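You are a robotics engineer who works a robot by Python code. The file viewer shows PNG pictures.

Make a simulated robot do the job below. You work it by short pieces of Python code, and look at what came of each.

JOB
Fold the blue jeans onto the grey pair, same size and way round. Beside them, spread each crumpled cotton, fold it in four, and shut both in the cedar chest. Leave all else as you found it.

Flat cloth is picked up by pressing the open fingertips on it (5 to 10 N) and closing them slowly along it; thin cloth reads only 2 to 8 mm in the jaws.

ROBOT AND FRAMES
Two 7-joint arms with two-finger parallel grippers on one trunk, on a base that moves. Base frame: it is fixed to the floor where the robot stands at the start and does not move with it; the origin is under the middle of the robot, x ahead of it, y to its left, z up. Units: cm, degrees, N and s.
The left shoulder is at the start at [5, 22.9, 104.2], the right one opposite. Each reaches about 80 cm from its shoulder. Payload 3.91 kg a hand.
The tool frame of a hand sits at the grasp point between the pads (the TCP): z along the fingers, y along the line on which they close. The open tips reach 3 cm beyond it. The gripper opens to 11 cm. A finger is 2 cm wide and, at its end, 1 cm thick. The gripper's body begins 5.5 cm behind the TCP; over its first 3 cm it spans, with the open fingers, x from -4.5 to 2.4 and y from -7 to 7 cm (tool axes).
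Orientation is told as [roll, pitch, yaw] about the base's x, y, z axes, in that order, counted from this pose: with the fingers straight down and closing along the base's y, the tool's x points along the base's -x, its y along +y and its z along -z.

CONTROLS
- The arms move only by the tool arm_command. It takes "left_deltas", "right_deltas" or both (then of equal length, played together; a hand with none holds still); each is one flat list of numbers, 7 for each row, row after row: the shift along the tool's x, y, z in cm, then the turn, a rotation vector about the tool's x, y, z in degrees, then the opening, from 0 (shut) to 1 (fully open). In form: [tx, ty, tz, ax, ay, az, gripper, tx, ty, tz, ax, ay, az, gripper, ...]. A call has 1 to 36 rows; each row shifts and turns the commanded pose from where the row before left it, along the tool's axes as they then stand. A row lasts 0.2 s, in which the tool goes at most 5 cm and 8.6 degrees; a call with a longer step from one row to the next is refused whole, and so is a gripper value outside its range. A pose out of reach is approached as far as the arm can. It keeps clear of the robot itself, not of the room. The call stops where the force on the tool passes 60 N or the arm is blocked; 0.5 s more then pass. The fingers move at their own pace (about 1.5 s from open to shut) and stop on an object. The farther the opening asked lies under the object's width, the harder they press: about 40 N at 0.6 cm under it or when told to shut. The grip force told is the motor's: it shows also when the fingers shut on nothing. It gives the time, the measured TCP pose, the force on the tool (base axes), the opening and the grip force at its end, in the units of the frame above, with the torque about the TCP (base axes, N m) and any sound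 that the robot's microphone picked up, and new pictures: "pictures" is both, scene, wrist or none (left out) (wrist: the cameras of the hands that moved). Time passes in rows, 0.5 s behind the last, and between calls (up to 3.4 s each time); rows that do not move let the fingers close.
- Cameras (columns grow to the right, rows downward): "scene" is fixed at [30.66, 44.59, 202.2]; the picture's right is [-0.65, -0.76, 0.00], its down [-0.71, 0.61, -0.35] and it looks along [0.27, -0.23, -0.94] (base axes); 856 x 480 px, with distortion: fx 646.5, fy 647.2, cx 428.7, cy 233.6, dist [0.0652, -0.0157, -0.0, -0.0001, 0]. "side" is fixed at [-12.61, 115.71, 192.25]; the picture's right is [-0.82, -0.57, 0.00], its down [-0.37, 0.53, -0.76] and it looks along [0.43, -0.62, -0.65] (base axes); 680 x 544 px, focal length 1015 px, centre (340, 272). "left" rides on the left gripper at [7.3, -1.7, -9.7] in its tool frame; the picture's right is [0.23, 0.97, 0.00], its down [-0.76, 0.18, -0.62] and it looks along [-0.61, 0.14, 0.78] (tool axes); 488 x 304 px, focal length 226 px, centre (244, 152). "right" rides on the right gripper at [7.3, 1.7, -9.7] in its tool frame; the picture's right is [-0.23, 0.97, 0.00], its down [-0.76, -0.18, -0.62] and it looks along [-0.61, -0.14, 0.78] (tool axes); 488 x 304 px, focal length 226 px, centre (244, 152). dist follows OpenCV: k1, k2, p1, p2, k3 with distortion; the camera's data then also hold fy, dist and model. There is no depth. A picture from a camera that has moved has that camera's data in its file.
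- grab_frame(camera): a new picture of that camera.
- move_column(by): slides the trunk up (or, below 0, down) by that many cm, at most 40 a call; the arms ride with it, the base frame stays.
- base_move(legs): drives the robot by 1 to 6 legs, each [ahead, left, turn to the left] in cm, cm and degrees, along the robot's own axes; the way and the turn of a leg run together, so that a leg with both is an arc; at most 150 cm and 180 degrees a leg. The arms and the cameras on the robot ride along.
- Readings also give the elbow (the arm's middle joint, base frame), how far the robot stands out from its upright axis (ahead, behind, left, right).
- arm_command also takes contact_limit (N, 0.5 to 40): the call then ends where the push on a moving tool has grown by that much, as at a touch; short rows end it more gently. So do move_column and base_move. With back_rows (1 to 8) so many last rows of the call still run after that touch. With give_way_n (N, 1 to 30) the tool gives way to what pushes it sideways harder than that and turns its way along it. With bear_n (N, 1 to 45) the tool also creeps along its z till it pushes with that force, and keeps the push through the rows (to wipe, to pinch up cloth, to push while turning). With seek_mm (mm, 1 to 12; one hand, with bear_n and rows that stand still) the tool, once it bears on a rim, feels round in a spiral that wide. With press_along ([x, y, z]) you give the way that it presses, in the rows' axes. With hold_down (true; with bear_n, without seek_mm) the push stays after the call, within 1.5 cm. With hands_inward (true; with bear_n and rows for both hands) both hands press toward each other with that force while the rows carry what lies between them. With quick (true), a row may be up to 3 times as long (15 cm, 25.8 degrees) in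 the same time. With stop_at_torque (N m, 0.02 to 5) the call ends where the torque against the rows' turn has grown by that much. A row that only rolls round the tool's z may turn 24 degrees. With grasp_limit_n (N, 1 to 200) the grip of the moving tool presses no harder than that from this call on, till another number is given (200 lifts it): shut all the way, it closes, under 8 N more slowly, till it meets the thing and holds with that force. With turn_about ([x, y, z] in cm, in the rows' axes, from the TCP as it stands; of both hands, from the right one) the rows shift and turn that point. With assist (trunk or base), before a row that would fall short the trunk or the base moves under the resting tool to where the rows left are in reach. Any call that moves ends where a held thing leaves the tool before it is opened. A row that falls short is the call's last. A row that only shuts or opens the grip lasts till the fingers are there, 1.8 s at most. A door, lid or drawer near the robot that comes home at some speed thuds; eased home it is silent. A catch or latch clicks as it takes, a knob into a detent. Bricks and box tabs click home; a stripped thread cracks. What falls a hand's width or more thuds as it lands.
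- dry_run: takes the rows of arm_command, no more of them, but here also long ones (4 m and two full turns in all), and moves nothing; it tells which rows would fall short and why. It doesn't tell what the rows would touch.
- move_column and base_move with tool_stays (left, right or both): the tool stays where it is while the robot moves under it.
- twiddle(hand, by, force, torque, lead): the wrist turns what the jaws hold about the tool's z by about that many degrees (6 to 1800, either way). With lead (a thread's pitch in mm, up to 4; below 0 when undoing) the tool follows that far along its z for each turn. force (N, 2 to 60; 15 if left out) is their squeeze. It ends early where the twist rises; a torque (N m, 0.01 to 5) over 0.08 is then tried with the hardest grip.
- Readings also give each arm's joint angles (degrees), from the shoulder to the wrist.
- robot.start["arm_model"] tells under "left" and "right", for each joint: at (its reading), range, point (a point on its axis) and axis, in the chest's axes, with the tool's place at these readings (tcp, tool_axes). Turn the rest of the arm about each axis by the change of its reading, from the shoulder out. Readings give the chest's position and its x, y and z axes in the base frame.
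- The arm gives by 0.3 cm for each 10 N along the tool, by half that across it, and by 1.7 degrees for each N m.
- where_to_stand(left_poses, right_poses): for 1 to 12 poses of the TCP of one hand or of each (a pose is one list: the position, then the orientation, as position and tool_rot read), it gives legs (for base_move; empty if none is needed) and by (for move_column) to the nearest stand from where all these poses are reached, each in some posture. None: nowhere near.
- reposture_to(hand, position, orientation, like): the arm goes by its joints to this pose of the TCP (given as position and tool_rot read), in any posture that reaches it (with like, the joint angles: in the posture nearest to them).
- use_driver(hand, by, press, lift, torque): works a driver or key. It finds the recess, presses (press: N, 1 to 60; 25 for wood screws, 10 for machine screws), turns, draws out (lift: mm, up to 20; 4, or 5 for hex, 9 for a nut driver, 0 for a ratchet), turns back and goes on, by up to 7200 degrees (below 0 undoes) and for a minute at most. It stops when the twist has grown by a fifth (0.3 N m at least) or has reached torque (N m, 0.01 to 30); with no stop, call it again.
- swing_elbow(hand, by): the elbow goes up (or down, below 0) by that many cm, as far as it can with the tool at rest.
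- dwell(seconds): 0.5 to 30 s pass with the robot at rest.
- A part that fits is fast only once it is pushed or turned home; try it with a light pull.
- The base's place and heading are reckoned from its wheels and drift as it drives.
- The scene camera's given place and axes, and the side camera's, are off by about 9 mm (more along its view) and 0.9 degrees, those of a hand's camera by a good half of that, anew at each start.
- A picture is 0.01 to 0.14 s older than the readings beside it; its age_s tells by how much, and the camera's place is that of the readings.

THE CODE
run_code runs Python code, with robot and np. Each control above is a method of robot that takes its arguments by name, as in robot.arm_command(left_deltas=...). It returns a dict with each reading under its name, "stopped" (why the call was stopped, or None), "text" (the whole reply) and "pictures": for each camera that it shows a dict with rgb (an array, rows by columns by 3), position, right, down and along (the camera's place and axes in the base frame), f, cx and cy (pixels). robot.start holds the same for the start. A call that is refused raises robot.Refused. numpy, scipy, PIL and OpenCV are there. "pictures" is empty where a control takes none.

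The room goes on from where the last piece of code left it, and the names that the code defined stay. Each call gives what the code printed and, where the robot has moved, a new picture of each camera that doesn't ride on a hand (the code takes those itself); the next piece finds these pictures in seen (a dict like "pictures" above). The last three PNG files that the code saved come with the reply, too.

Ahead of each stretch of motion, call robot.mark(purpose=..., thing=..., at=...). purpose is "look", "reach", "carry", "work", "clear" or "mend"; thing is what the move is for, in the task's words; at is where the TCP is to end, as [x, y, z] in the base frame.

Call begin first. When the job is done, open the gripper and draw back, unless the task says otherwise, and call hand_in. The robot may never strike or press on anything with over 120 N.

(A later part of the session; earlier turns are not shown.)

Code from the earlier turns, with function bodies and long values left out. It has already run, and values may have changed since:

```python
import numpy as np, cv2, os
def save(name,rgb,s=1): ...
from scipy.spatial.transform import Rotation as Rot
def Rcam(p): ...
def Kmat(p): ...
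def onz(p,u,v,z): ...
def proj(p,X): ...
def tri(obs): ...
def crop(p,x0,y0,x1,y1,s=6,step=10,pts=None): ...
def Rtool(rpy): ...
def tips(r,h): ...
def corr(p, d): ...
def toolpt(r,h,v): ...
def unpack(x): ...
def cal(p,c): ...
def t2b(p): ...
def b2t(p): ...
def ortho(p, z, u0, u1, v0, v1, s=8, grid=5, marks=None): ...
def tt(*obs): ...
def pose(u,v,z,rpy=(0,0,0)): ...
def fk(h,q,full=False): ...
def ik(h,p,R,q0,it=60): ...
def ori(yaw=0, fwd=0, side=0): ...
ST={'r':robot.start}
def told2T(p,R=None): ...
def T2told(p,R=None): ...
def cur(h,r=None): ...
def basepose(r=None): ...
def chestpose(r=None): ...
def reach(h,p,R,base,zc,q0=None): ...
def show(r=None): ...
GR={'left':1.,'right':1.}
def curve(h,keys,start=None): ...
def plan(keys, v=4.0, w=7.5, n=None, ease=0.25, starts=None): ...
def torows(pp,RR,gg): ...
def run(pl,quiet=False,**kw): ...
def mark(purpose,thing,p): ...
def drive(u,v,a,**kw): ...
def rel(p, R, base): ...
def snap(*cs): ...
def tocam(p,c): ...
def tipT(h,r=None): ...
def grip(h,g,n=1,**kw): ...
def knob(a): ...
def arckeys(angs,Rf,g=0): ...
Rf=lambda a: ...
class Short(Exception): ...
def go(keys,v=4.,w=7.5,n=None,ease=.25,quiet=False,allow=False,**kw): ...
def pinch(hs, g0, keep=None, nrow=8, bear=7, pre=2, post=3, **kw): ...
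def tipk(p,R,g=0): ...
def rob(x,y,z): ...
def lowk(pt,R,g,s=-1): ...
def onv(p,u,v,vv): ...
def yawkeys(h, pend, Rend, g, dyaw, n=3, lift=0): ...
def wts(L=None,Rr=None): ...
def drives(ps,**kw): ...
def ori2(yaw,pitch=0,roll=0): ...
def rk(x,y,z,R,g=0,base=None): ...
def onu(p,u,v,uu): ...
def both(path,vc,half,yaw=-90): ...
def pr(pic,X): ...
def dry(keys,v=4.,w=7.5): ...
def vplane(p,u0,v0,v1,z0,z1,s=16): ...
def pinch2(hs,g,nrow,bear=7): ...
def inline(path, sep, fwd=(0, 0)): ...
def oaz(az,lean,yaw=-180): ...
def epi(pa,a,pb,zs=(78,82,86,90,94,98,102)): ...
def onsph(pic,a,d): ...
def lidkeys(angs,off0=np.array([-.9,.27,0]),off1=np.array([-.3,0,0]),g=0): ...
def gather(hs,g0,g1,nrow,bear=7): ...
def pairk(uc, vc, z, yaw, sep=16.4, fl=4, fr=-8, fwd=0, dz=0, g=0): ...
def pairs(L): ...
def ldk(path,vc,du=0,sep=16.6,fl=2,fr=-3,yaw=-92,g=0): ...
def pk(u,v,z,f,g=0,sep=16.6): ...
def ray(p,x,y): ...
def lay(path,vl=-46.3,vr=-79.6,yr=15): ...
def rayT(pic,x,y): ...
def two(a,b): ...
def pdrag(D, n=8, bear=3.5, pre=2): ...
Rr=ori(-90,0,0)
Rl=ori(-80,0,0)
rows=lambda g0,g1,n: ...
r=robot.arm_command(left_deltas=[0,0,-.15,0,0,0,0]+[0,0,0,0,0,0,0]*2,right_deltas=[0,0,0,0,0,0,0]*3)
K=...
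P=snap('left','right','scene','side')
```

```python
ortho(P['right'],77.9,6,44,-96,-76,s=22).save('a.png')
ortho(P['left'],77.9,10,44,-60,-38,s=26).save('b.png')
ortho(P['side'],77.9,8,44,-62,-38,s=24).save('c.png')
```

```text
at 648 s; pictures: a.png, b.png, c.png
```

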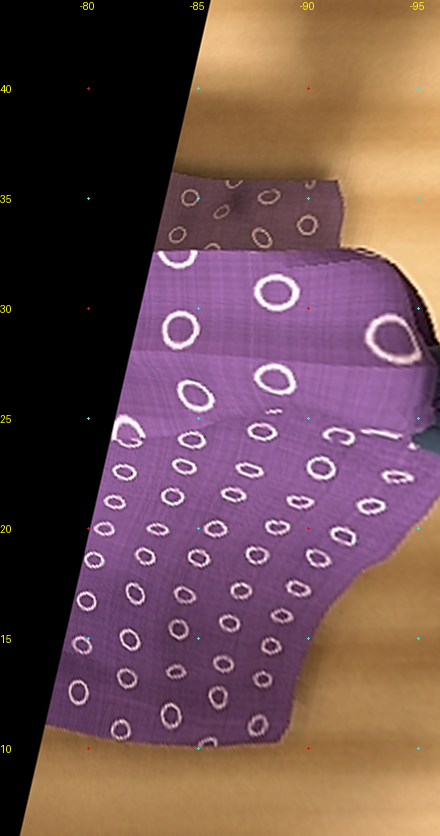

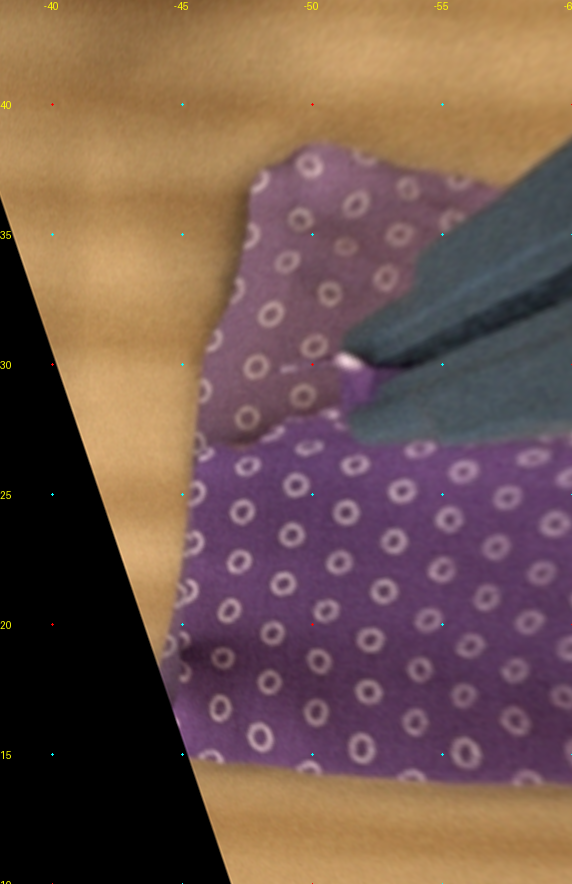

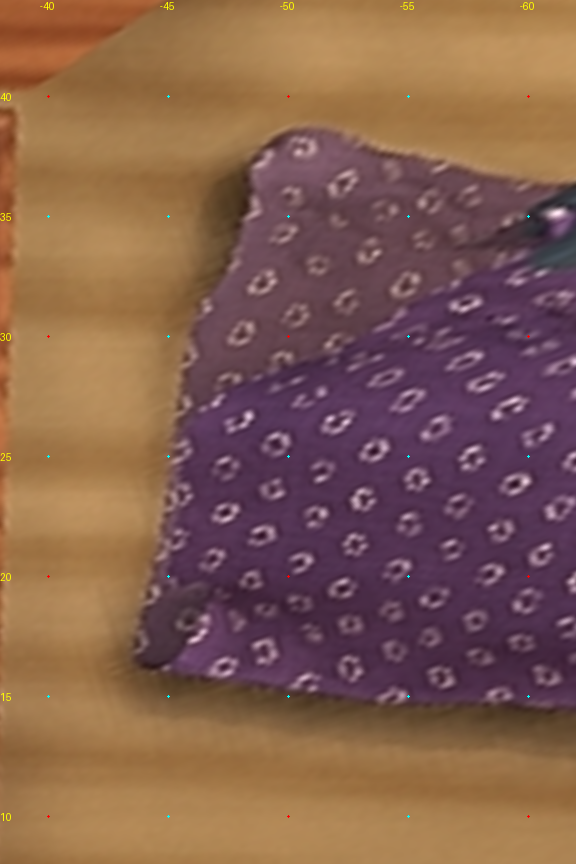

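```python
K={'left':[tipk([32.3,-48.6,85],ori(-92,-4)),tipk([34.6,-49.1,81.3],ori(-97,-4)),tipk([34.9,-49.1,79.3],ori(-98,-3))],
   'right':[tipk([30.8,-89.6,85.6],ori(-96,-4)),tipk([32.1,-90.0,81.6],ori(-101,-4)),tipk([32.2,-90.0,79.3],ori(-102,-3))]}
mark('work','purple cotton, square the top layer',[32.3,-90,82.3])
go(K,v=1.8)
P=snap('left','right','scene','side')
ortho(P['right'],78.2,8,44,-96,-76,s=22).save('a.png')
ortho(P['left'],78.2,10,44,-60,-38,s=26).save('b.png')
ortho(P['scene'],78,0,48,-100,-35,s=14).save('c.png')
```

```text
t 650.0 stopped: None base [-17.  -59.2   1.8] chest z 119.2
  left [ 34.99 -49.13  82.27] z [-0.05 -0.   -1.  ] y [ 0.99 -0.14 -0.05] F [0.1 0.4 1.2] open 0.24 grip 5.1 q [76.6, 17.7, -102.7, 67.0, 86.7, -71.5, -48.7] elb [ 16. -28. 112.]
  right [ 32.38 -90.05  82.3 ] z [-0.05  0.   -1.  ] y [ 0.98 -0.21 -0.05] F [0.5 0.7 0.5] open 0.16 grip 39.6 q [76.1, 49.7, -102.4, 82.0, -94.2, 68.5, -42.3] elb [  10. -104.  114.]
  left joints allow a turn about the tool's z of [120.0, -220.0]
  right joints allow a turn about the tool's z of [210.0, -130.0]
  stops so far 1
at 650 s; pictures: scene, side, a.png, b.png, c.png
```

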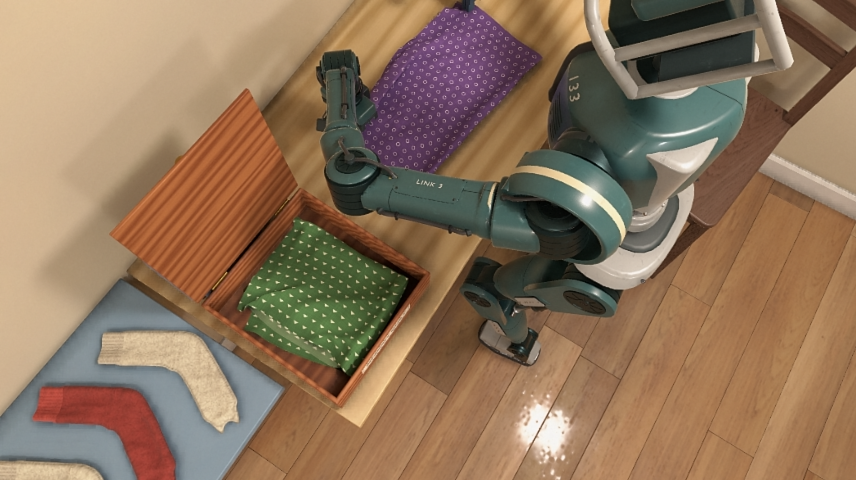

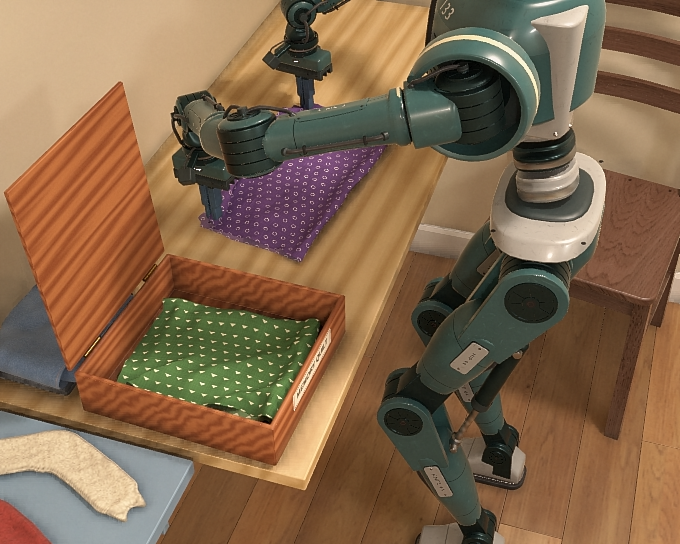

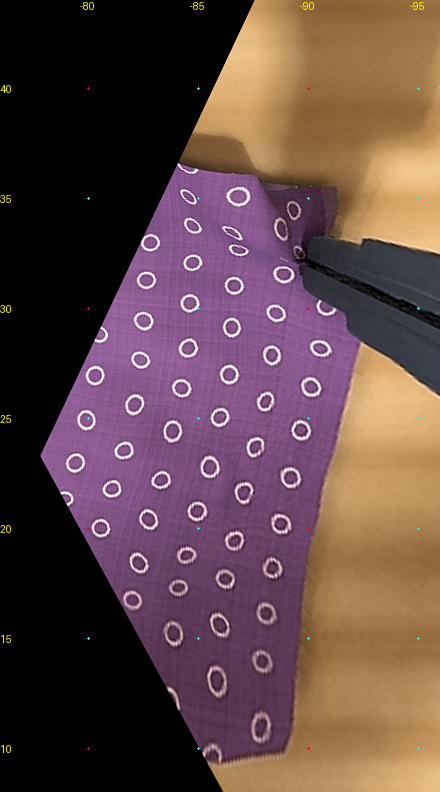

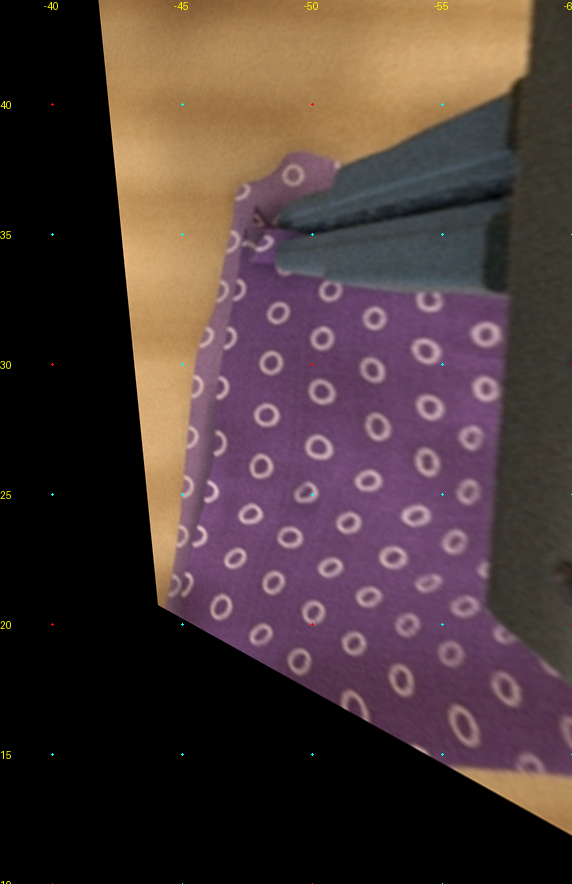

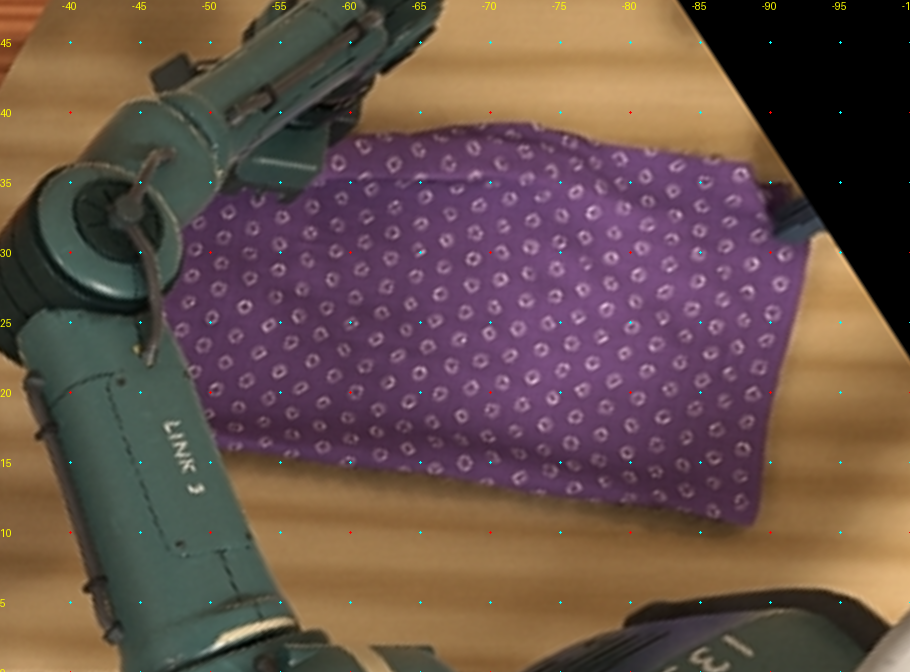

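```python
mark('clear','purple cotton',[32.3,-90,88])
grip(['left','right'],.34,1)
Rl=ori(-6,1);Rr=ori(-6,-2)
K={'left':[tipk([34.9,-49.1,83.5],ori(-97,-3),.34),tipk([26,-54,88],ori(-55,-2),.5),tipk([15.5,-66.5,88],Rl,.68)],
   'right':[tipk([32.3,-90,83.5],ori(-101,-3),.34),tipk([33.5,-82,88],ori(-58,-2),.5),tipk([34,-69.5,88],Rr,.68)]}
dry(K)
K2={'left':K['left']+[tipk([15.7,-67.1,78.3],Rl,.68)],'right':K['right']+[tipk([32.7,-69,78.6],Rr,.68)]}
dry(K2)
```

```text
t 650.7 stopped: None base [-17.  -59.2   1.8] chest z 119.2
  left [ 35.   -49.12  82.27] z [-0.05 -0.   -1.  ] y [ 0.99 -0.14 -0.05] F [0.3 0.2 0.6] open 3.74 grip 0.0 q [76.6, 17.8, -102.7, 67.0, 86.7, -71.5, -48.6] elb [ 16. -28. 112.]
  right [ 32.38 -90.04  82.3 ] z [-0.05  0.   -1.  ] y [ 0.98 -0.21 -0.05] F [0.5 0.6 0.5] open 3.76 grip 0.1 q [76.1, 49.7, -102.4, 82.1, -94.2, 68.5, -42.3] elb [  10. -104.  114.]
  left_mean force [0.2, 0.32, 0.68]
  right_mean force [0.32, 0.7, 0.47]
  left joints allow a turn about the tool's z of [120.0, -220.0]
  right joints allow a turn about the tool's z of [210.0, -130.0]
  stops so far 1
19 every row is in reach
22 every row is in reach
at 651 s; pictures: scene, side
```

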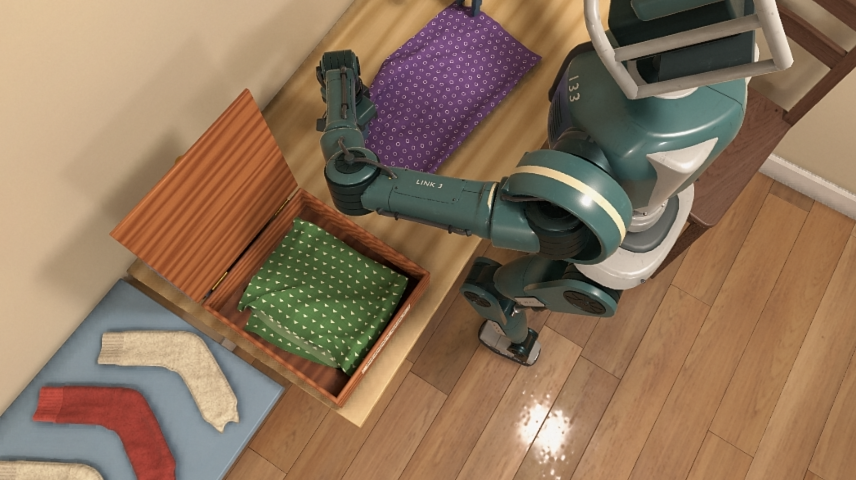

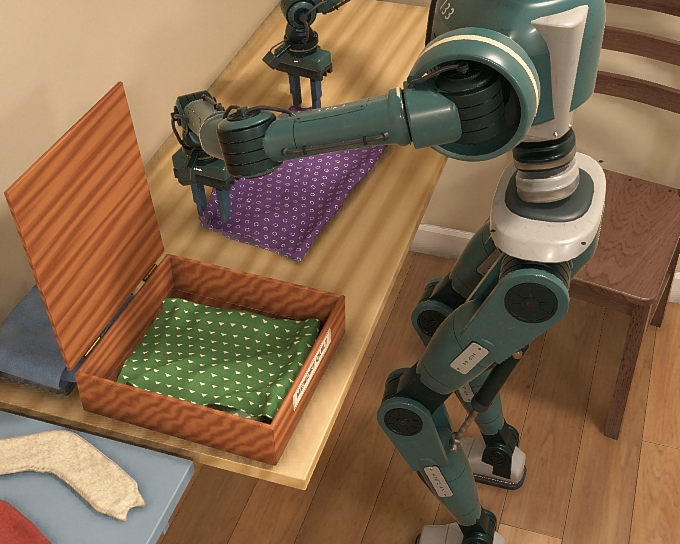

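```python
P0=snap('scene')
mark('reach','purple cotton, middle line for the second fold',[34,-69.5,91])
go(K,v=4.5,w=8)
P=snap('left','right','scene','side')
ortho(P['right'],78.2,14,48,-96,-42,s=18).save('a.png')
ortho(P['left'],78.2,6,42,-96,-42,s=18).save('b.png')
ortho(P0['scene'],78.2,0,48,-100,-35,s=14).save('c.png')
```

```text
t 654.8 stopped: None base [-17.  -59.2   1.8] chest z 119.24
  left [ 15.51 -66.48  91.03] z [ 0.02  0.01 -1.  ] y [0.1  0.99 0.01] F [0.5 0.4 0.4] open 7.34 grip 0.0 q [81.3, 2.6, -99.1, 102.2, 78.5, -83.1, 93.5] elb [ 18. -36. 114.]
  right [ 34.19 -69.44  90.86] z [-0.04 -0.01 -1.  ] y [ 0.11  0.99 -0.01] F [0.5 0.4 0.5] open 7.52 grip 0.2 q [83.7, 24.9, -97.8, 80.9, -92.4, 80.2, -115.8] elb [ 18. -92. 116.]
  left joints allow a turn about the tool's z of [260.0, -80.0]
  right joints allow a turn about the tool's z of [290.0, -50.0]
  stops so far 1
at 655 s; pictures: scene, side, a.png, b.png, c.png
```

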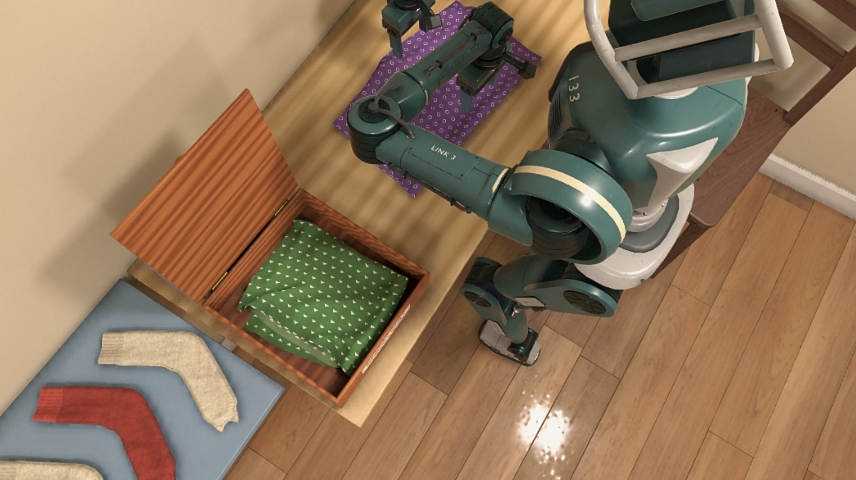

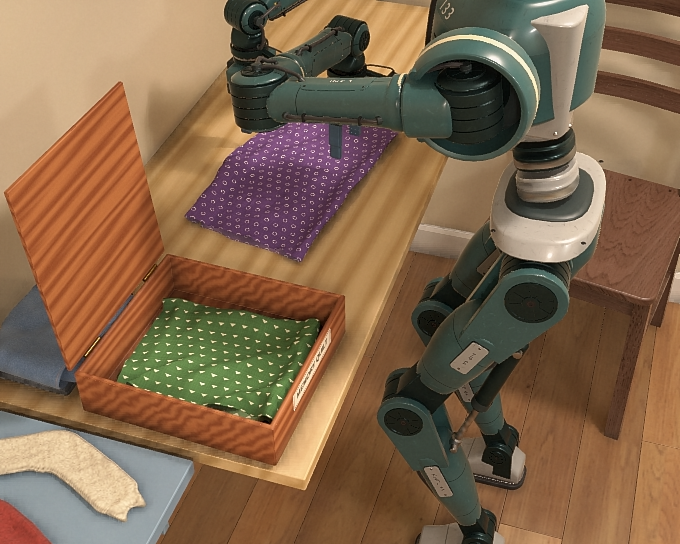

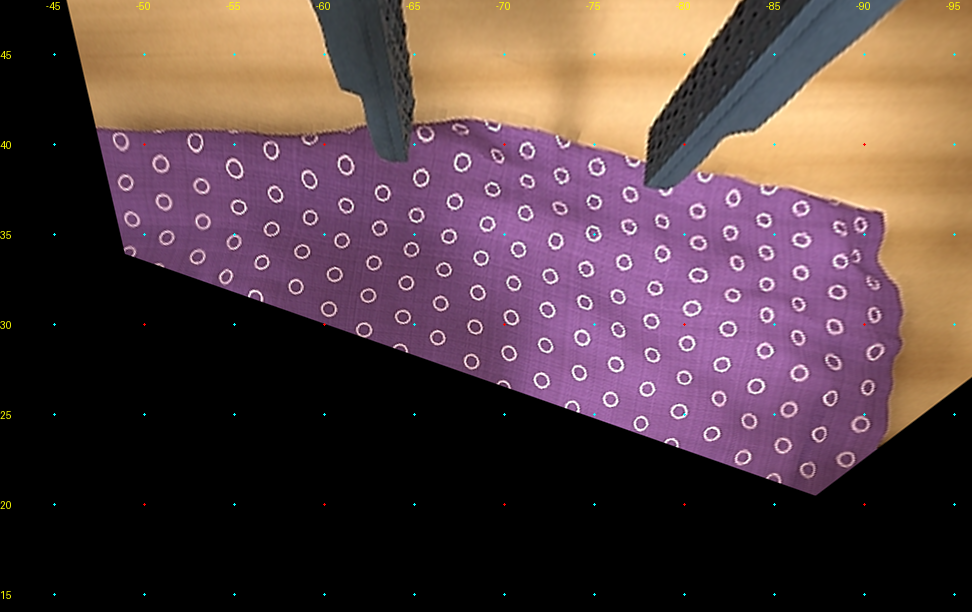

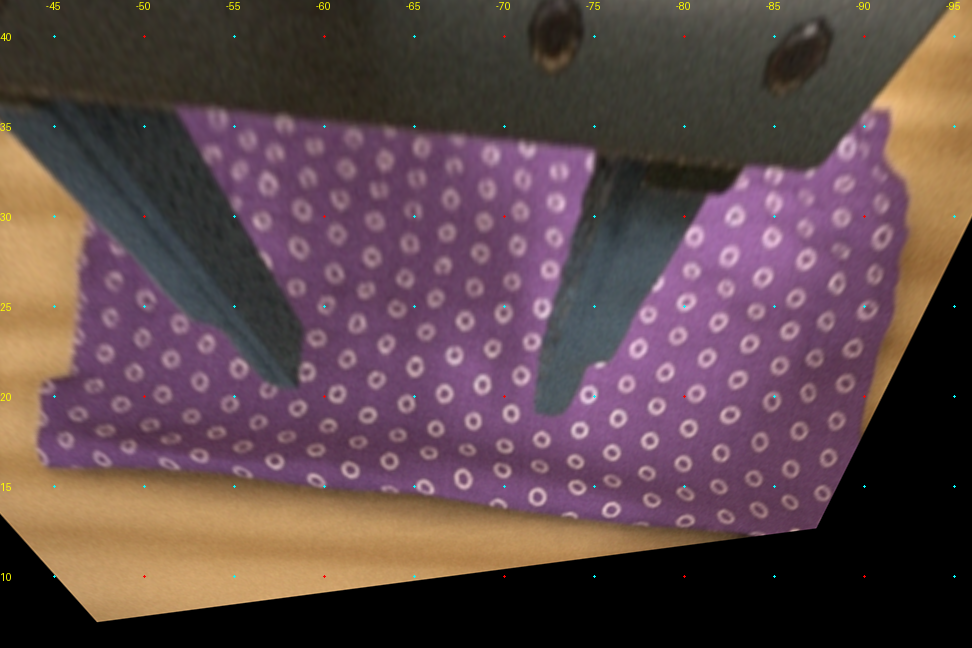

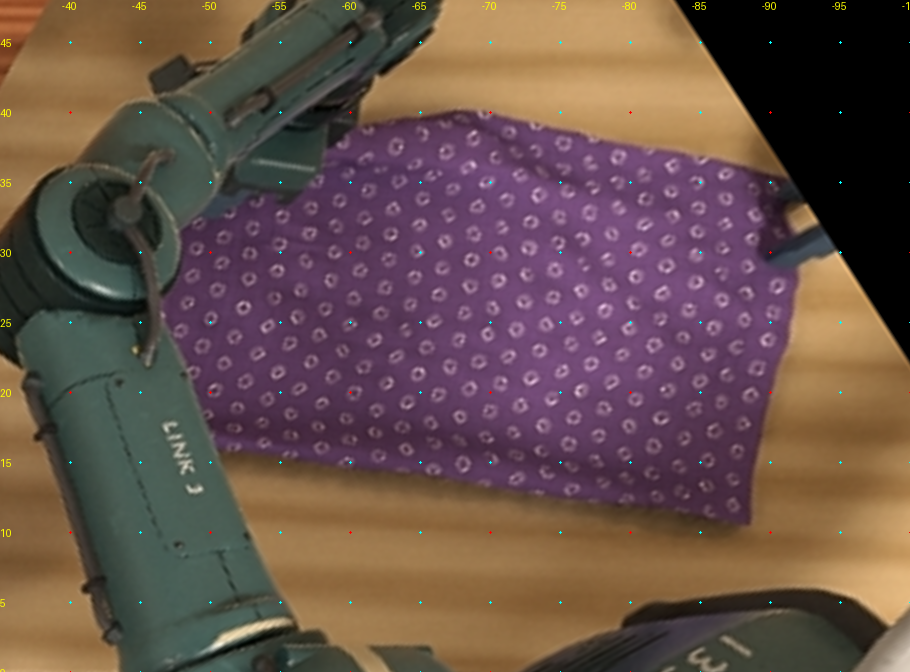

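```python
Rl=ori(-7.5,2);Rr=ori(-7.5,-2.5)
K={'left':[tipk([16.1,-66.8,82],Rl,.68),tipk([16.3,-66.9,78.6],Rl,.68)],'right':[tipk([32.5,-69.3,82.2],Rr,.68),tipk([32.3,-69.3,78.9],Rr,.68)]}
d=dry(K)
assert 'every row' in d['text']
mark('reach','purple cotton, middle line for the second fold',[32.4,-69.3,81.6])
go(K,v=3)
gather(['left','right'],.68,.16,8,bear=6)
P=snap('left','right')
save('a.png',P['left']['rgb'],2);save('b.png',P['right']['rgb'],2)
```

```text
4 every row is in reach
t 656.3 stopped: None base [-17.  -59.2   1.8] chest z 119.2
  left [ 16.21 -66.89  81.5 ] z [ 0.03 -0.   -1.  ] y [0.14 0.99 0.  ] F [0.5 0.  1.3] open 7.34 grip 0.0 q [73.0, 0.2, -108.0, 92.9, 69.4, -73.8, 89.2] elb [ 17. -37. 110.]
  right [ 32.42 -69.26  81.87] z [-0.04  0.   -1.  ] y [ 0.13  0.99 -0.01] F [0.7 0.4 0.6] open 7.52 grip 0.1 q [75.9, 23.0, -102.9, 77.7, -97.2, 70.8, -113.5] elb [ 17. -91. 112.]
  left joints allow a turn about the tool's z of [260.0, -120.0]
  right joints allow a turn about the tool's z of [290.0, -50.0]
  stops so far 1
t 660.6 stopped: None base [-17.  -59.2   1.8] chest z 119.22
  left [ 16.17 -66.99  81.01] z [ 0.03 -0.   -1.  ] y [0.14 0.99 0.  ] F [ 0.5 -0.   7.5] open 1.78 grip 0.0 q [72.2, 0.0, -108.2, 92.1, 68.7, -73.5, 88.9] elb [ 17. -37. 109.]
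  right [ 32.42 -69.22  81.36] z [-0.04  0.   -1.  ] y [0.13 0.99 0.  ] F [0.3 0.7 5.9] open 1.64 grip 0.1 q [75.3, 22.8, -103.0, 77.2, -97.7, 69.9, -113.8] elb [ 17. -91. 111.]
  left_mean force [0.45, 0.26, 4.57]
  right_mean force [0.21, 0.64, 4.88]
  left joints allow a turn about the tool's z of [260.0, -120.0]
  right joints allow a turn about the tool's z of [290.0, -50.0]
  stops so far 1
at 661 s; pictures: scene, side, a.png, b.png
```

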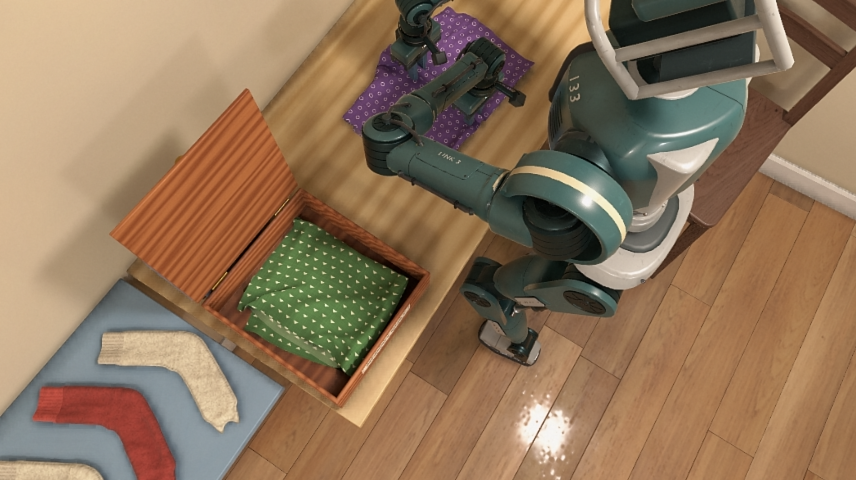

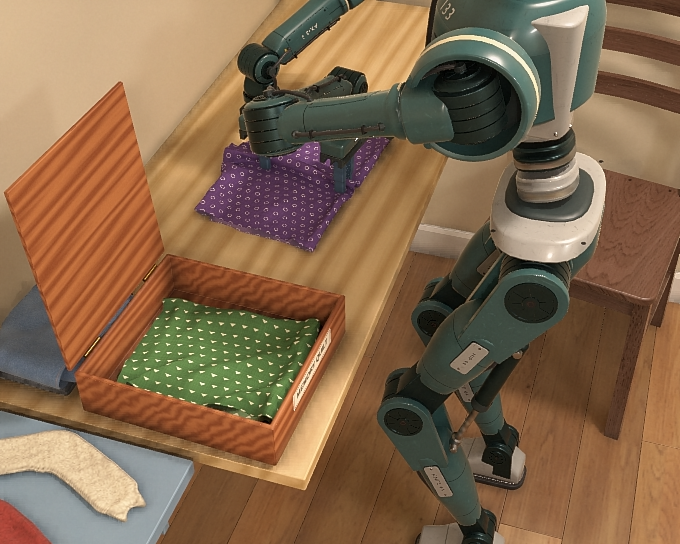

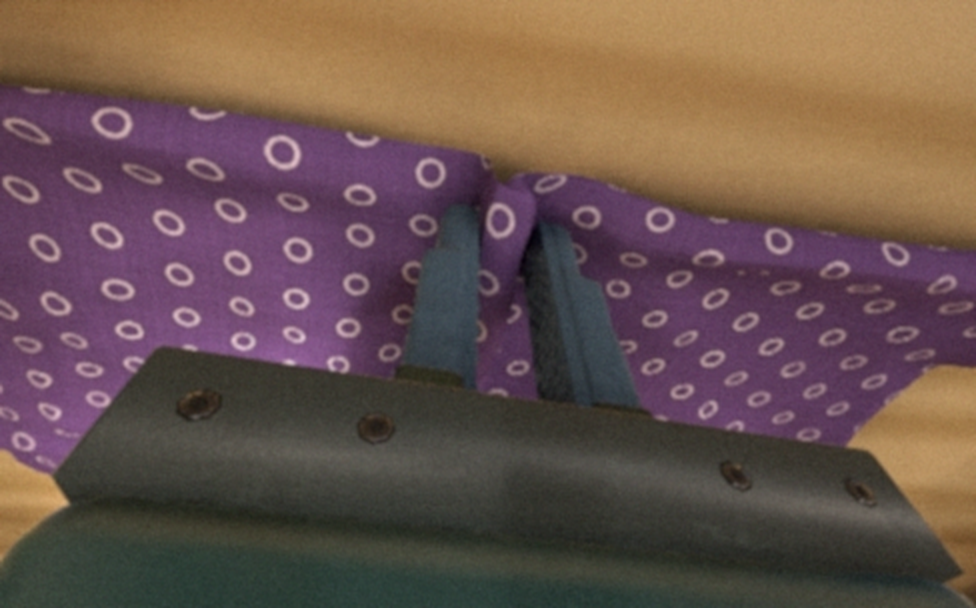

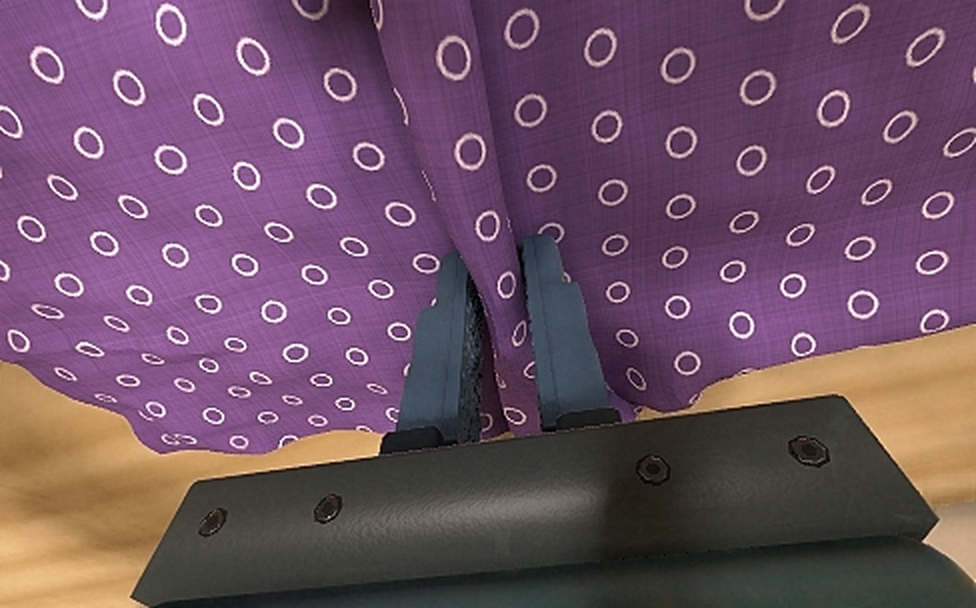

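```python
rows=[0,0,-.22,0,0,0,.16]+[0,0,0,0,0,0,0]*2
r=robot.arm_command(left_deltas=rows,right_deltas=rows);ST['r']=r;GR['left']=GR['right']=0;show()
```

```text
t 666.1 stopped: None base [-17.  -59.2   1.8] chest z 119.21
  left [ 16.16 -66.94  81.09] z [ 0.03 -0.   -1.  ] y [0.13 0.99 0.  ] F [0.8 0.2 3.8] open 0.32 grip 14.5 q [72.2, 0.2, -108.0, 92.4, 68.6, -73.7, 89.4] elb [ 17. -37. 109.]
  right [ 32.36 -69.24  81.39] z [-0.04  0.   -1.  ] y [ 0.13  0.99 -0.  ] F [-0.9  1.4  2.9] open 0.4 grip 7.2 q [75.3, 22.9, -103.0, 77.4, -97.6, 70.1, -113.8] elb [ 17. -91. 111.]
  left_mean force [0.73, 0.33, 3.7]
  right_mean force [-1.29, 1.21, 2.93]
  left joints allow a turn about the tool's z of [260.0, -120.0]
  right joints allow a turn about the tool's z of [290.0, -50.0]
  stops so far 1
at 666 s; pictures: scene, side
```

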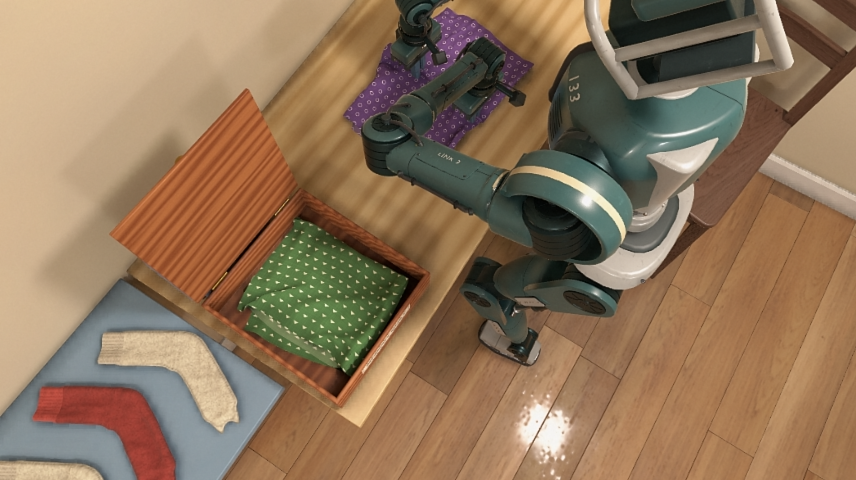

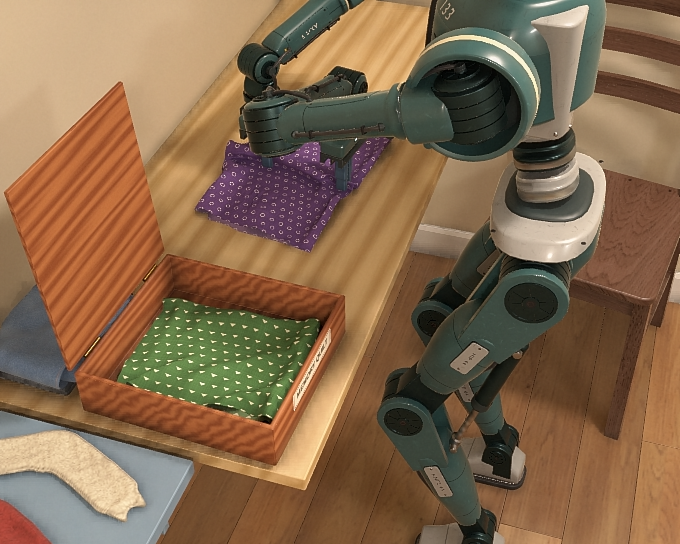

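```python
mark('work','purple cotton, second fold',[32.4,-69.3,90])
go({'left':[tipk([16.3,-66.95,87],Rl)],'right':[tipk([32.3,-69.25,87.3],Rr)]},v=2)
P=snap('left','right','scene','side')
save('a.png',P['left']['rgb'],2);save('b.png',P['right']['rgb'],2);crop(P['side'],180,90,400,270,s=5).save('c.png')
```

```text
t 667.7 stopped: None base [-17.  -59.2   1.8] chest z 119.3
  left [ 16.22 -66.94  89.93] z [ 0.03  0.   -1.  ] y [0.14 0.99 0.01] F [2.  0.  0.4] open 0.32 grip 14.2 q [80.5, 1.8, -100.3, 100.0, 77.0, -81.7, 90.7] elb [ 18. -36. 114.]
  right [ 32.46 -69.21  90.27] z [-0.05 -0.   -1.  ] y [ 0.13  0.99 -0.01] F [-1.   0.6 -0.2] open 0.38 grip 7.0 q [83.7, 26.0, -99.2, 84.8, -92.3, 79.0, -111.6] elb [ 17. -93. 116.]
  left joints allow a turn about the tool's z of [260.0, -100.0]
  right joints allow a turn about the tool's z of [280.0, -60.0]
  stops so far 1
at 668 s; pictures: scene, side, a.png, b.png, c.png
```

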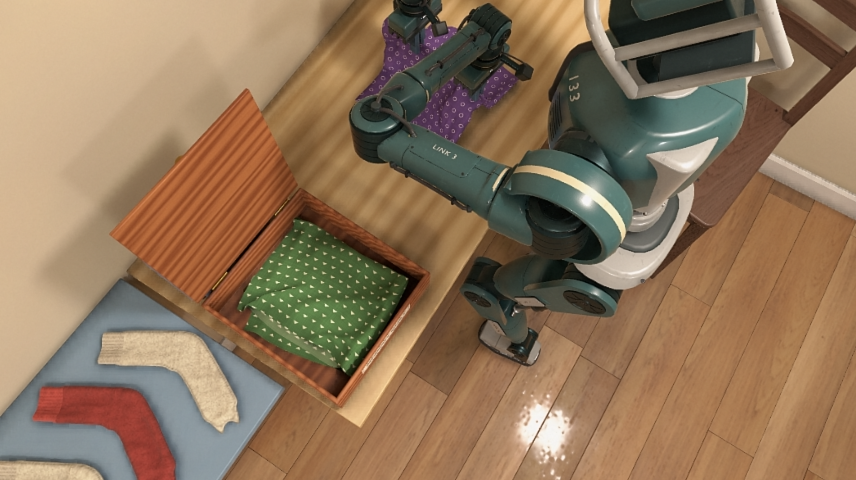

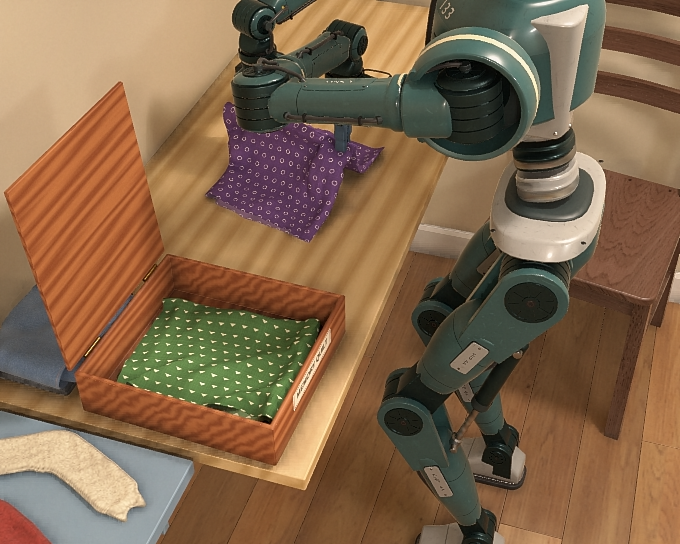

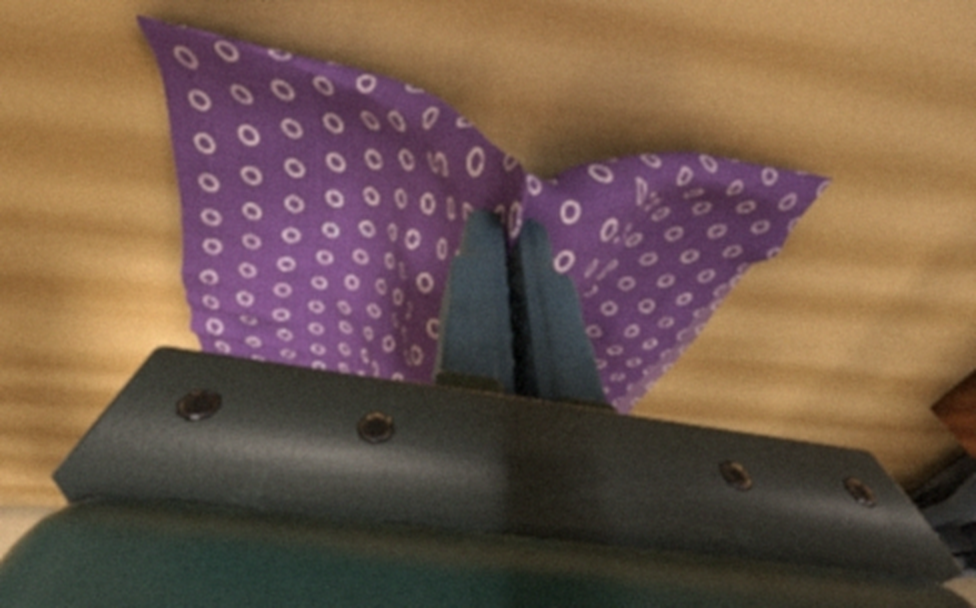

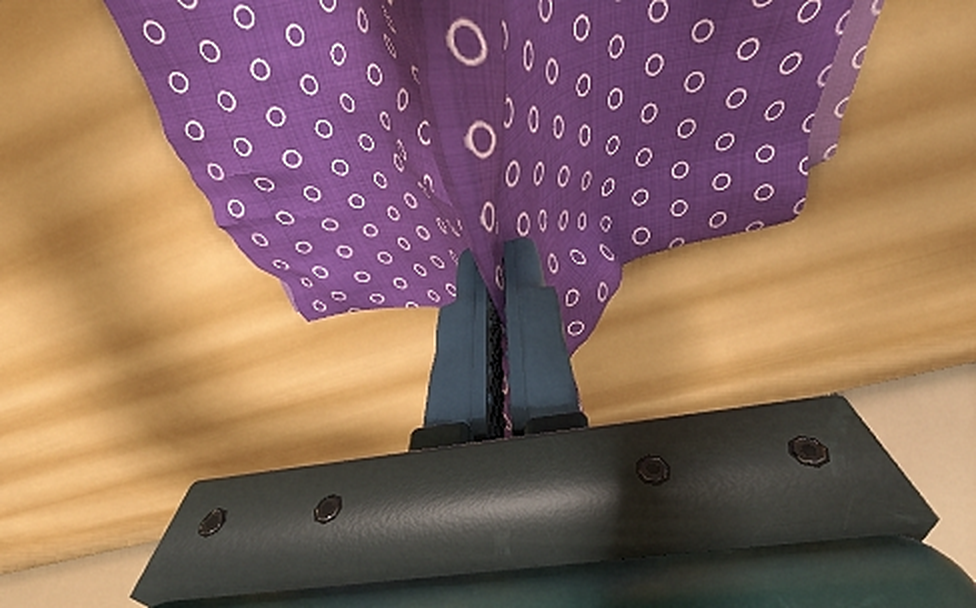

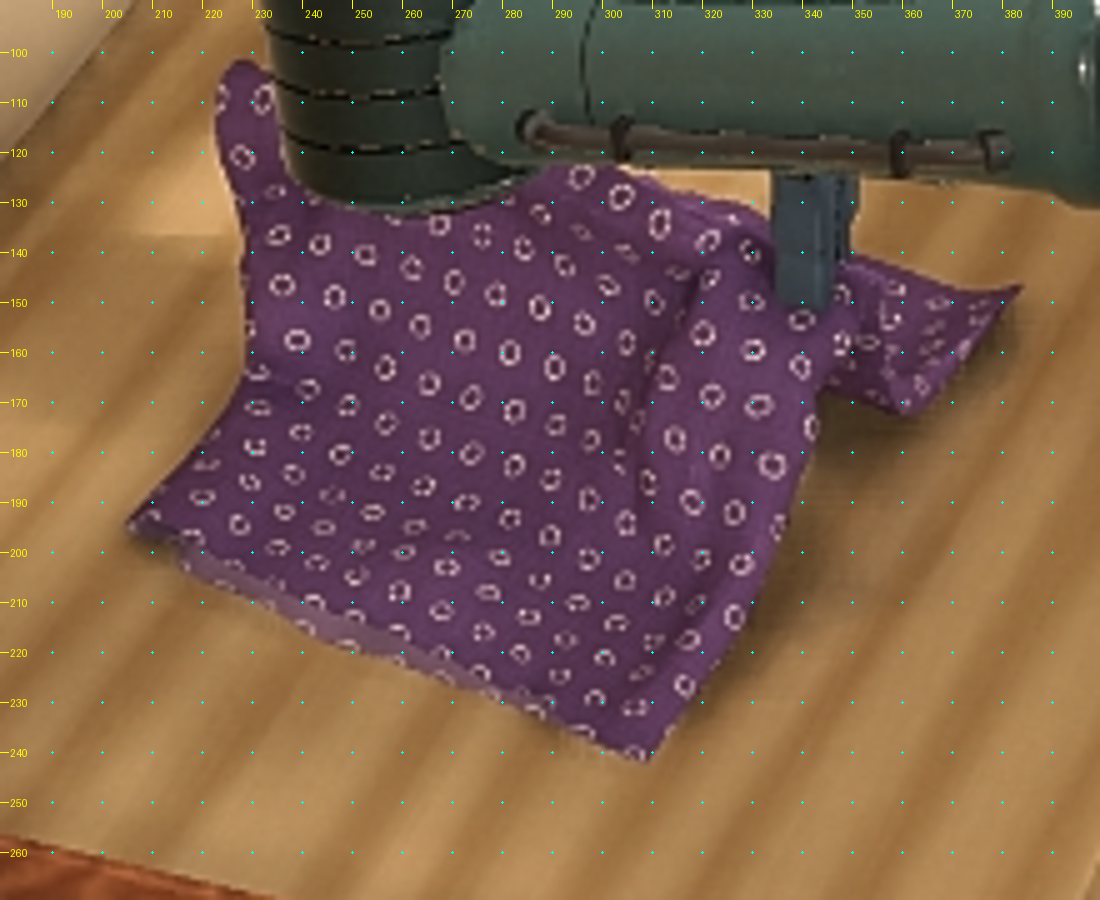

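```python
def sk(un,v,z,side=0,yaw=-2,sep=15.9,fl=2,fr=-2.5,g=0,fwd=0):
    # in-line pair: un = u of the near (left) tips, v at the near tips
    Q=Rot.from_euler('z',yaw,degrees=True).as_matrix()
    c=np.array([un,v,z],float)
    return (tipk(c,Q@ori(0,fl+fwd,side),g),tipk(c+Q@[sep,0,0]+[0,0,.3],Q@ori(0,fr+fwd,side),g))
def sks(L):
    K=[sk(*a) if not isinstance(a,dict) else sk(**a) for a in L]
    return {'left':[k[0] for k in K],'right':[k[1] for k in K]}
for zc in (119.2,126):
  for base in [(-19.6,-18,0),(-19.6,-24,0),(-22,-22,0)]:
    print('zc',zc,'base',base)
    for a in [(7.5,-26,109,0),(8.8,-8,108,8),(8.8,-5,101,12),(8.8,-14,92,15),(8.4,-24,81.5,12)]:
        k=sk(*a)
        print('  ',a,reach('left',k[0][0],k[0][1],base,zc),reach('right',k[1][0],k[1][1],base,zc))
print([ (j['range']) for j in robot.start['arm_model']['left']['joints']] if 'joints' in robot.start['arm_model']['left'] else robot.start['arm_model']['left'].keys())
```

```text
zc 119.2 base (-19.6, -18, 0)
   (7.5, -26, 109, 0) (array([ 100.,   -2.,  -75.,  107.,  102., -101.,  109.]), 0.0, array([ 16.,   2., 125.])) (array([ 104.,   28.,  -86.,   98.,  -74.,   99., -107.]), 0.0, array([ 13., -54., 126.]))
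   (8.8, -8, 108, 8) (array([ 103.,   29.,  -79.,  130.,  110., -104.,  101.]), 0.0, array([ 13.,  18., 126.])) (array([ 100.,    1.,  -84.,   75.,  -77.,   92., -103.]), 0.0, array([ 16., -40., 125.]))
   (8.8, -5, 101, 12) (array([  98.,   33.,  -90.,  135.,   98., -101.,  100.]), 0.0, array([ 12.,  20., 123.])) (array([  93.,   -0.,  -87.,   76.,  -83.,   83., -102.]), 0.0, array([ 16., -39., 121.]))
   (8.8, -14, 92, 15) (array([  88.,   11., -100.,  120.,   86.,  -97.,  108.]), 0.0, array([ 16.,   9., 118.])) (array([  84.,   18.,  -92.,   92.,  -90.,   72., -105.]), 0.0, array([ 15., -49., 116.]))
   (8.4, -24, 81.5, 12) (array([  76.,   -7., -109.,   98.,   75.,  -88.,  107.]), 0.0, array([ 15.,  -0., 111.])) (array([  75.,   30.,  -99.,   95.,  -97.,   64., -113.]), 0.0, array([ 12., -55., 112.]))
zc 119.2 base (-19.6, -24, 0)
   (7.5, -26, 109, 0) (array([ 101.,   10.,  -75.,  118.,  105., -100.,  109.]), 0.01, array([ 16.,   2., 125.])) (array([ 104.,   18.,  -86.,   91.,  -74.,   99., -103.]), 0.0, array([ 15., -55., 127.]))
   (8.8, -8, 108, 8) (array([ 105.,   43.,  -79.,  136.,  111., -105.,   92.]), 0.0, array([  8.,  19., 126.])) (array([ 101.,  -10.,  -83.,   61.,  -78.,   92., -104.]), 0.0, array([ 15., -39., 125.]))
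   (8.8, -5, 101, 12) (array([ 100.,   48.,  -92.,  141.,   97., -100.,   91.]), 0.0, array([  7.,  21., 123.])) (array([  93.,  -12.,  -86.,   61.,  -84.,   83., -104.]), 0.0, array([ 15., -38., 121.]))
   (8.8, -14, 92, 15) (array([  89.,   23., -102.,  129.,   83.,  -96.,  105.]), 0.0, array([ 15.,   9., 118.])) (array([  83.,    7.,  -92.,   83.,  -90.,   72., -103.]), 0.0, array([ 16., -49., 116.]))
   (8.4, -24, 81.5, 12) (array([  77.,    4., -110.,  109.,   72.,  -87.,  108.]), 0.0, array([ 15.,  -1., 111.])) (array([  75.,   21.,  -99.,   89.,  -98.,   65., -108.]), 0.0, array([ 14., -56., 111.]))
zc 119.2 base (-22, -22, 0)
   (7.5, -26, 109, 0) (array([ 100.,    7.,  -76.,  111.,  103., -100.,  104.]), 0.0, array([ 13.,   3., 125.])) (array([ 104.,   20.,  -87.,   88.,  -75.,   99., -109.]), 0.0, array([ 12., -54., 126.]))
   (8.8, -8, 108, 8) (array([ 104.,   39.,  -81.,  130.,  108., -105.,   91.]), 0.01, array([  8.,  19., 126.])) (array([ 101.,   -8.,  -84.,   59.,  -78.,   93., -109.]), 0.0, array([ 13., -38., 125.]))
   (8.8, -5, 101, 12) (array([  99.,   43.,  -92.,  135.,   96., -100.,   90.]), 0.01, array([  7.,  21., 123.])) (array([  93.,  -10.,  -87.,   59.,  -83.,   83., -108.]), 0.0, array([ 13., -38., 121.]))
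   (8.8, -14, 92, 15) (array([  89.,   20., -102.,  123.,   84.,  -96.,  102.]), 0.01, array([ 13.,  10., 118.])) (array([  83.,    9.,  -91.,   80.,  -89.,   73., -108.]), 0.0, array([ 14., -48., 116.]))
   (8.4, -24, 81.5, 12) (array([  77.,    1., -109.,  102.,   74.,  -87.,  103.]), 0.0, array([ 13.,  -0., 112.])) (array([  75.,   22.,  -98.,   85.,  -96.,   65., -115.]), 0.0, array([ 11., -55., 111.]))
zc 126 base (-19.6, -18, 0)
   (7.5, -26, 109, 0) (array([ 93.,  -1., -83., 111.,  94., -96., 110.]), 0.01, array([ 16.,   2., 128.])) (array([  98.,   30.,  -91.,  101.,  -80.,   93., -106.]), 0.01, array([ 13., -54., 130.]))
   (8.8, -8, 108, 8) (array([ 97.,  30., -88., 133.,  98., -98., 102.]), 0.0, array([ 13.,  19., 129.])) (array([  94.,    2.,  -88.,   78.,  -83.,   86., -102.]), 0.0, array([ 16., -40., 128.]))
   (8.8, -5, 101, 12) (array([  92.,   32., -100.,  135.,   85.,  -95.,  101.]), 0.02, array([ 13.,  20., 127.])) (array([  86.,   -0.,  -91.,   76.,  -88.,   77., -102.]), 0.0, array([ 16., -39., 124.]))
   (8.8, -14, 92, 15) (array([  82.,   10., -108.,  116.,   76.,  -91.,  108.]), 0.0, array([ 16.,   8., 121.])) (array([  77.,   17.,  -96.,   88.,  -95.,   66., -107.]), 0.0, array([ 15., -48., 119.]))
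   (8.4, -24, 81.5, 12) (array([  69.,   -8., -115.,   89.,   69.,  -82.,  104.]), 0.0, array([ 13.,  -1., 114.])) (array([  69.,   27., -102.,   86., -101.,   58., -116.]), 0.01, array([ 12., -53., 115.]))
zc 126 base (-19.6, -24, 0)
   (7.5, -26, 109, 0) (array([ 94.,  10., -83., 122.,  96., -95., 110.]), 0.0, array([ 16.,   2., 128.])) (array([  98.,   19.,  -90.,   95.,  -80.,   93., -102.]), 0.01, array([ 15., -55., 130.]))
   (8.8, -8, 108, 8) (array([ 99.,  44., -89., 139.,  98., -98.,  93.]), 0.01, array([  9.,  19., 130.])) (array([  94.,   -9.,  -87.,   65.,  -83.,   86., -103.]), 0.0, array([ 16., -40., 128.]))
   (8.8, -5, 101, 12) (array([  94.,   47., -103.,  141.,   82.,  -94.,   92.]), 0.0, array([  8.,  20., 127.])) (array([  86.,  -12.,  -91.,   62.,  -88.,   77., -105.]), 0.0, array([ 15., -38., 124.]))
   (8.8, -14, 92, 15) (array([  83.,   21., -111.,  125.,   73.,  -90.,  105.]), 0.0, array([ 15.,   8., 122.])) (array([  77.,    6.,  -96.,   79.,  -95.,   67., -105.]), 0.01, array([ 16., -48., 119.]))
   (8.4, -24, 81.5, 12) (array([  70.,    2., -116.,  101.,   65.,  -81.,  106.]), 0.0, array([ 14.,  -2., 115.])) (array([  68.,   18., -102.,   81., -101.,   59., -112.]), 0.01, array([ 13., -54., 115.]))
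zc 126 base (-22, -22, 0)
   (7.5, -26, 109, 0) (array([ 94.,   8., -84., 115.,  95., -95., 105.]), 0.01, array([ 14.,   3., 128.])) (array([  98.,   21.,  -90.,   91.,  -81.,   93., -108.]), 0.0, array([ 12., -54., 130.]))
   (8.8, -8, 108, 8) (array([ 98.,  39., -90., 133.,  97., -98.,  92.]), 0.0, array([  8.,  19., 130.])) (array([  94.,   -7.,  -88.,   63.,  -83.,   87., -108.]), 0.01, array([ 13., -39., 128.]))
   (8.8, -5, 101, 12) (array([  93.,   42., -102.,  135.,   83.,  -94.,   91.]), 0.0, array([  7.,  20., 127.])) (array([  86.,  -10.,  -90.,   59.,  -87.,   78., -109.]), 0.0, array([ 13., -38., 124.]))
   (8.8, -14, 92, 15) (array([  83.,   18., -109.,  118.,   75.,  -90.,  102.]), 0.01, array([ 13.,   9., 122.])) (array([  77.,    8.,  -95.,   76.,  -93.,   67., -111.]), 0.0, array([ 13., -47., 119.]))
   (8.4, -24, 81.5, 12) (array([  70.,   -1., -115.,   94.,   68.,  -81.,  101.]), 0.0, array([ 12.,  -1., 115.])) (array([  69.,   19., -101.,   77.,  -98.,   59., -118.]), 0.01, array([ 11., -53., 115.]))
dict_keys(['at', 'range', 'point', 'axis', 'slides', 'tcp', 'tool_axes'])
at 668 s; pictures: none, as the robot has not moved
```

```python
K=sks([dict(un=16,v=-67,z=95,yaw=-7.5),dict(un=14.5,v=-67,z=102,yaw=-6),dict(un=10,v=-66.5,z=109,yaw=0)])
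d=dry(K)
assert 'every row' in d['text']
mark('work','purple cotton, second fold',[26,-66.5,112.3])
go(K,v=2.6)
P=snap('left','right','scene','side')
save('a.png',P['left']['rgb'],2);save('b.png',P['right']['rgb'],2);crop(P['side'],220,20,440,240,s=5).save('c.png')
```

```text
8 every row is in reach
t 671.1 stopped: None base [-17.  -59.2   1.8] chest z 119.34
  left [  9.84 -66.54 111.97] z [ 0.04 -0.   -1.  ] y [0. 1. 0.] F [0.8 0.3 0.4] open 0.32 grip 14.4 q [102.8, 0.7, -77.4, 110.2, 104.4, -97.9, 109.9] elb [ 17. -37. 127.]
  right [ 26.04 -66.58 112.27] z [-0.04  0.   -1.  ] y [0. 1. 0.] F [0.4 0.3 0.2] open 0.38 grip 6.9 q [104.3, 27.1, -86.3, 97.9, -73.7, 98.9, -105.6] elb [ 17. -94. 127.]
  left joints allow a turn about the tool's z of [280.0, -100.0]
  right joints allow a turn about the tool's z of [310.0, -60.0]
  stops so far 1
at 671 s; pictures: scene, side, a.png, b.png, c.png
```

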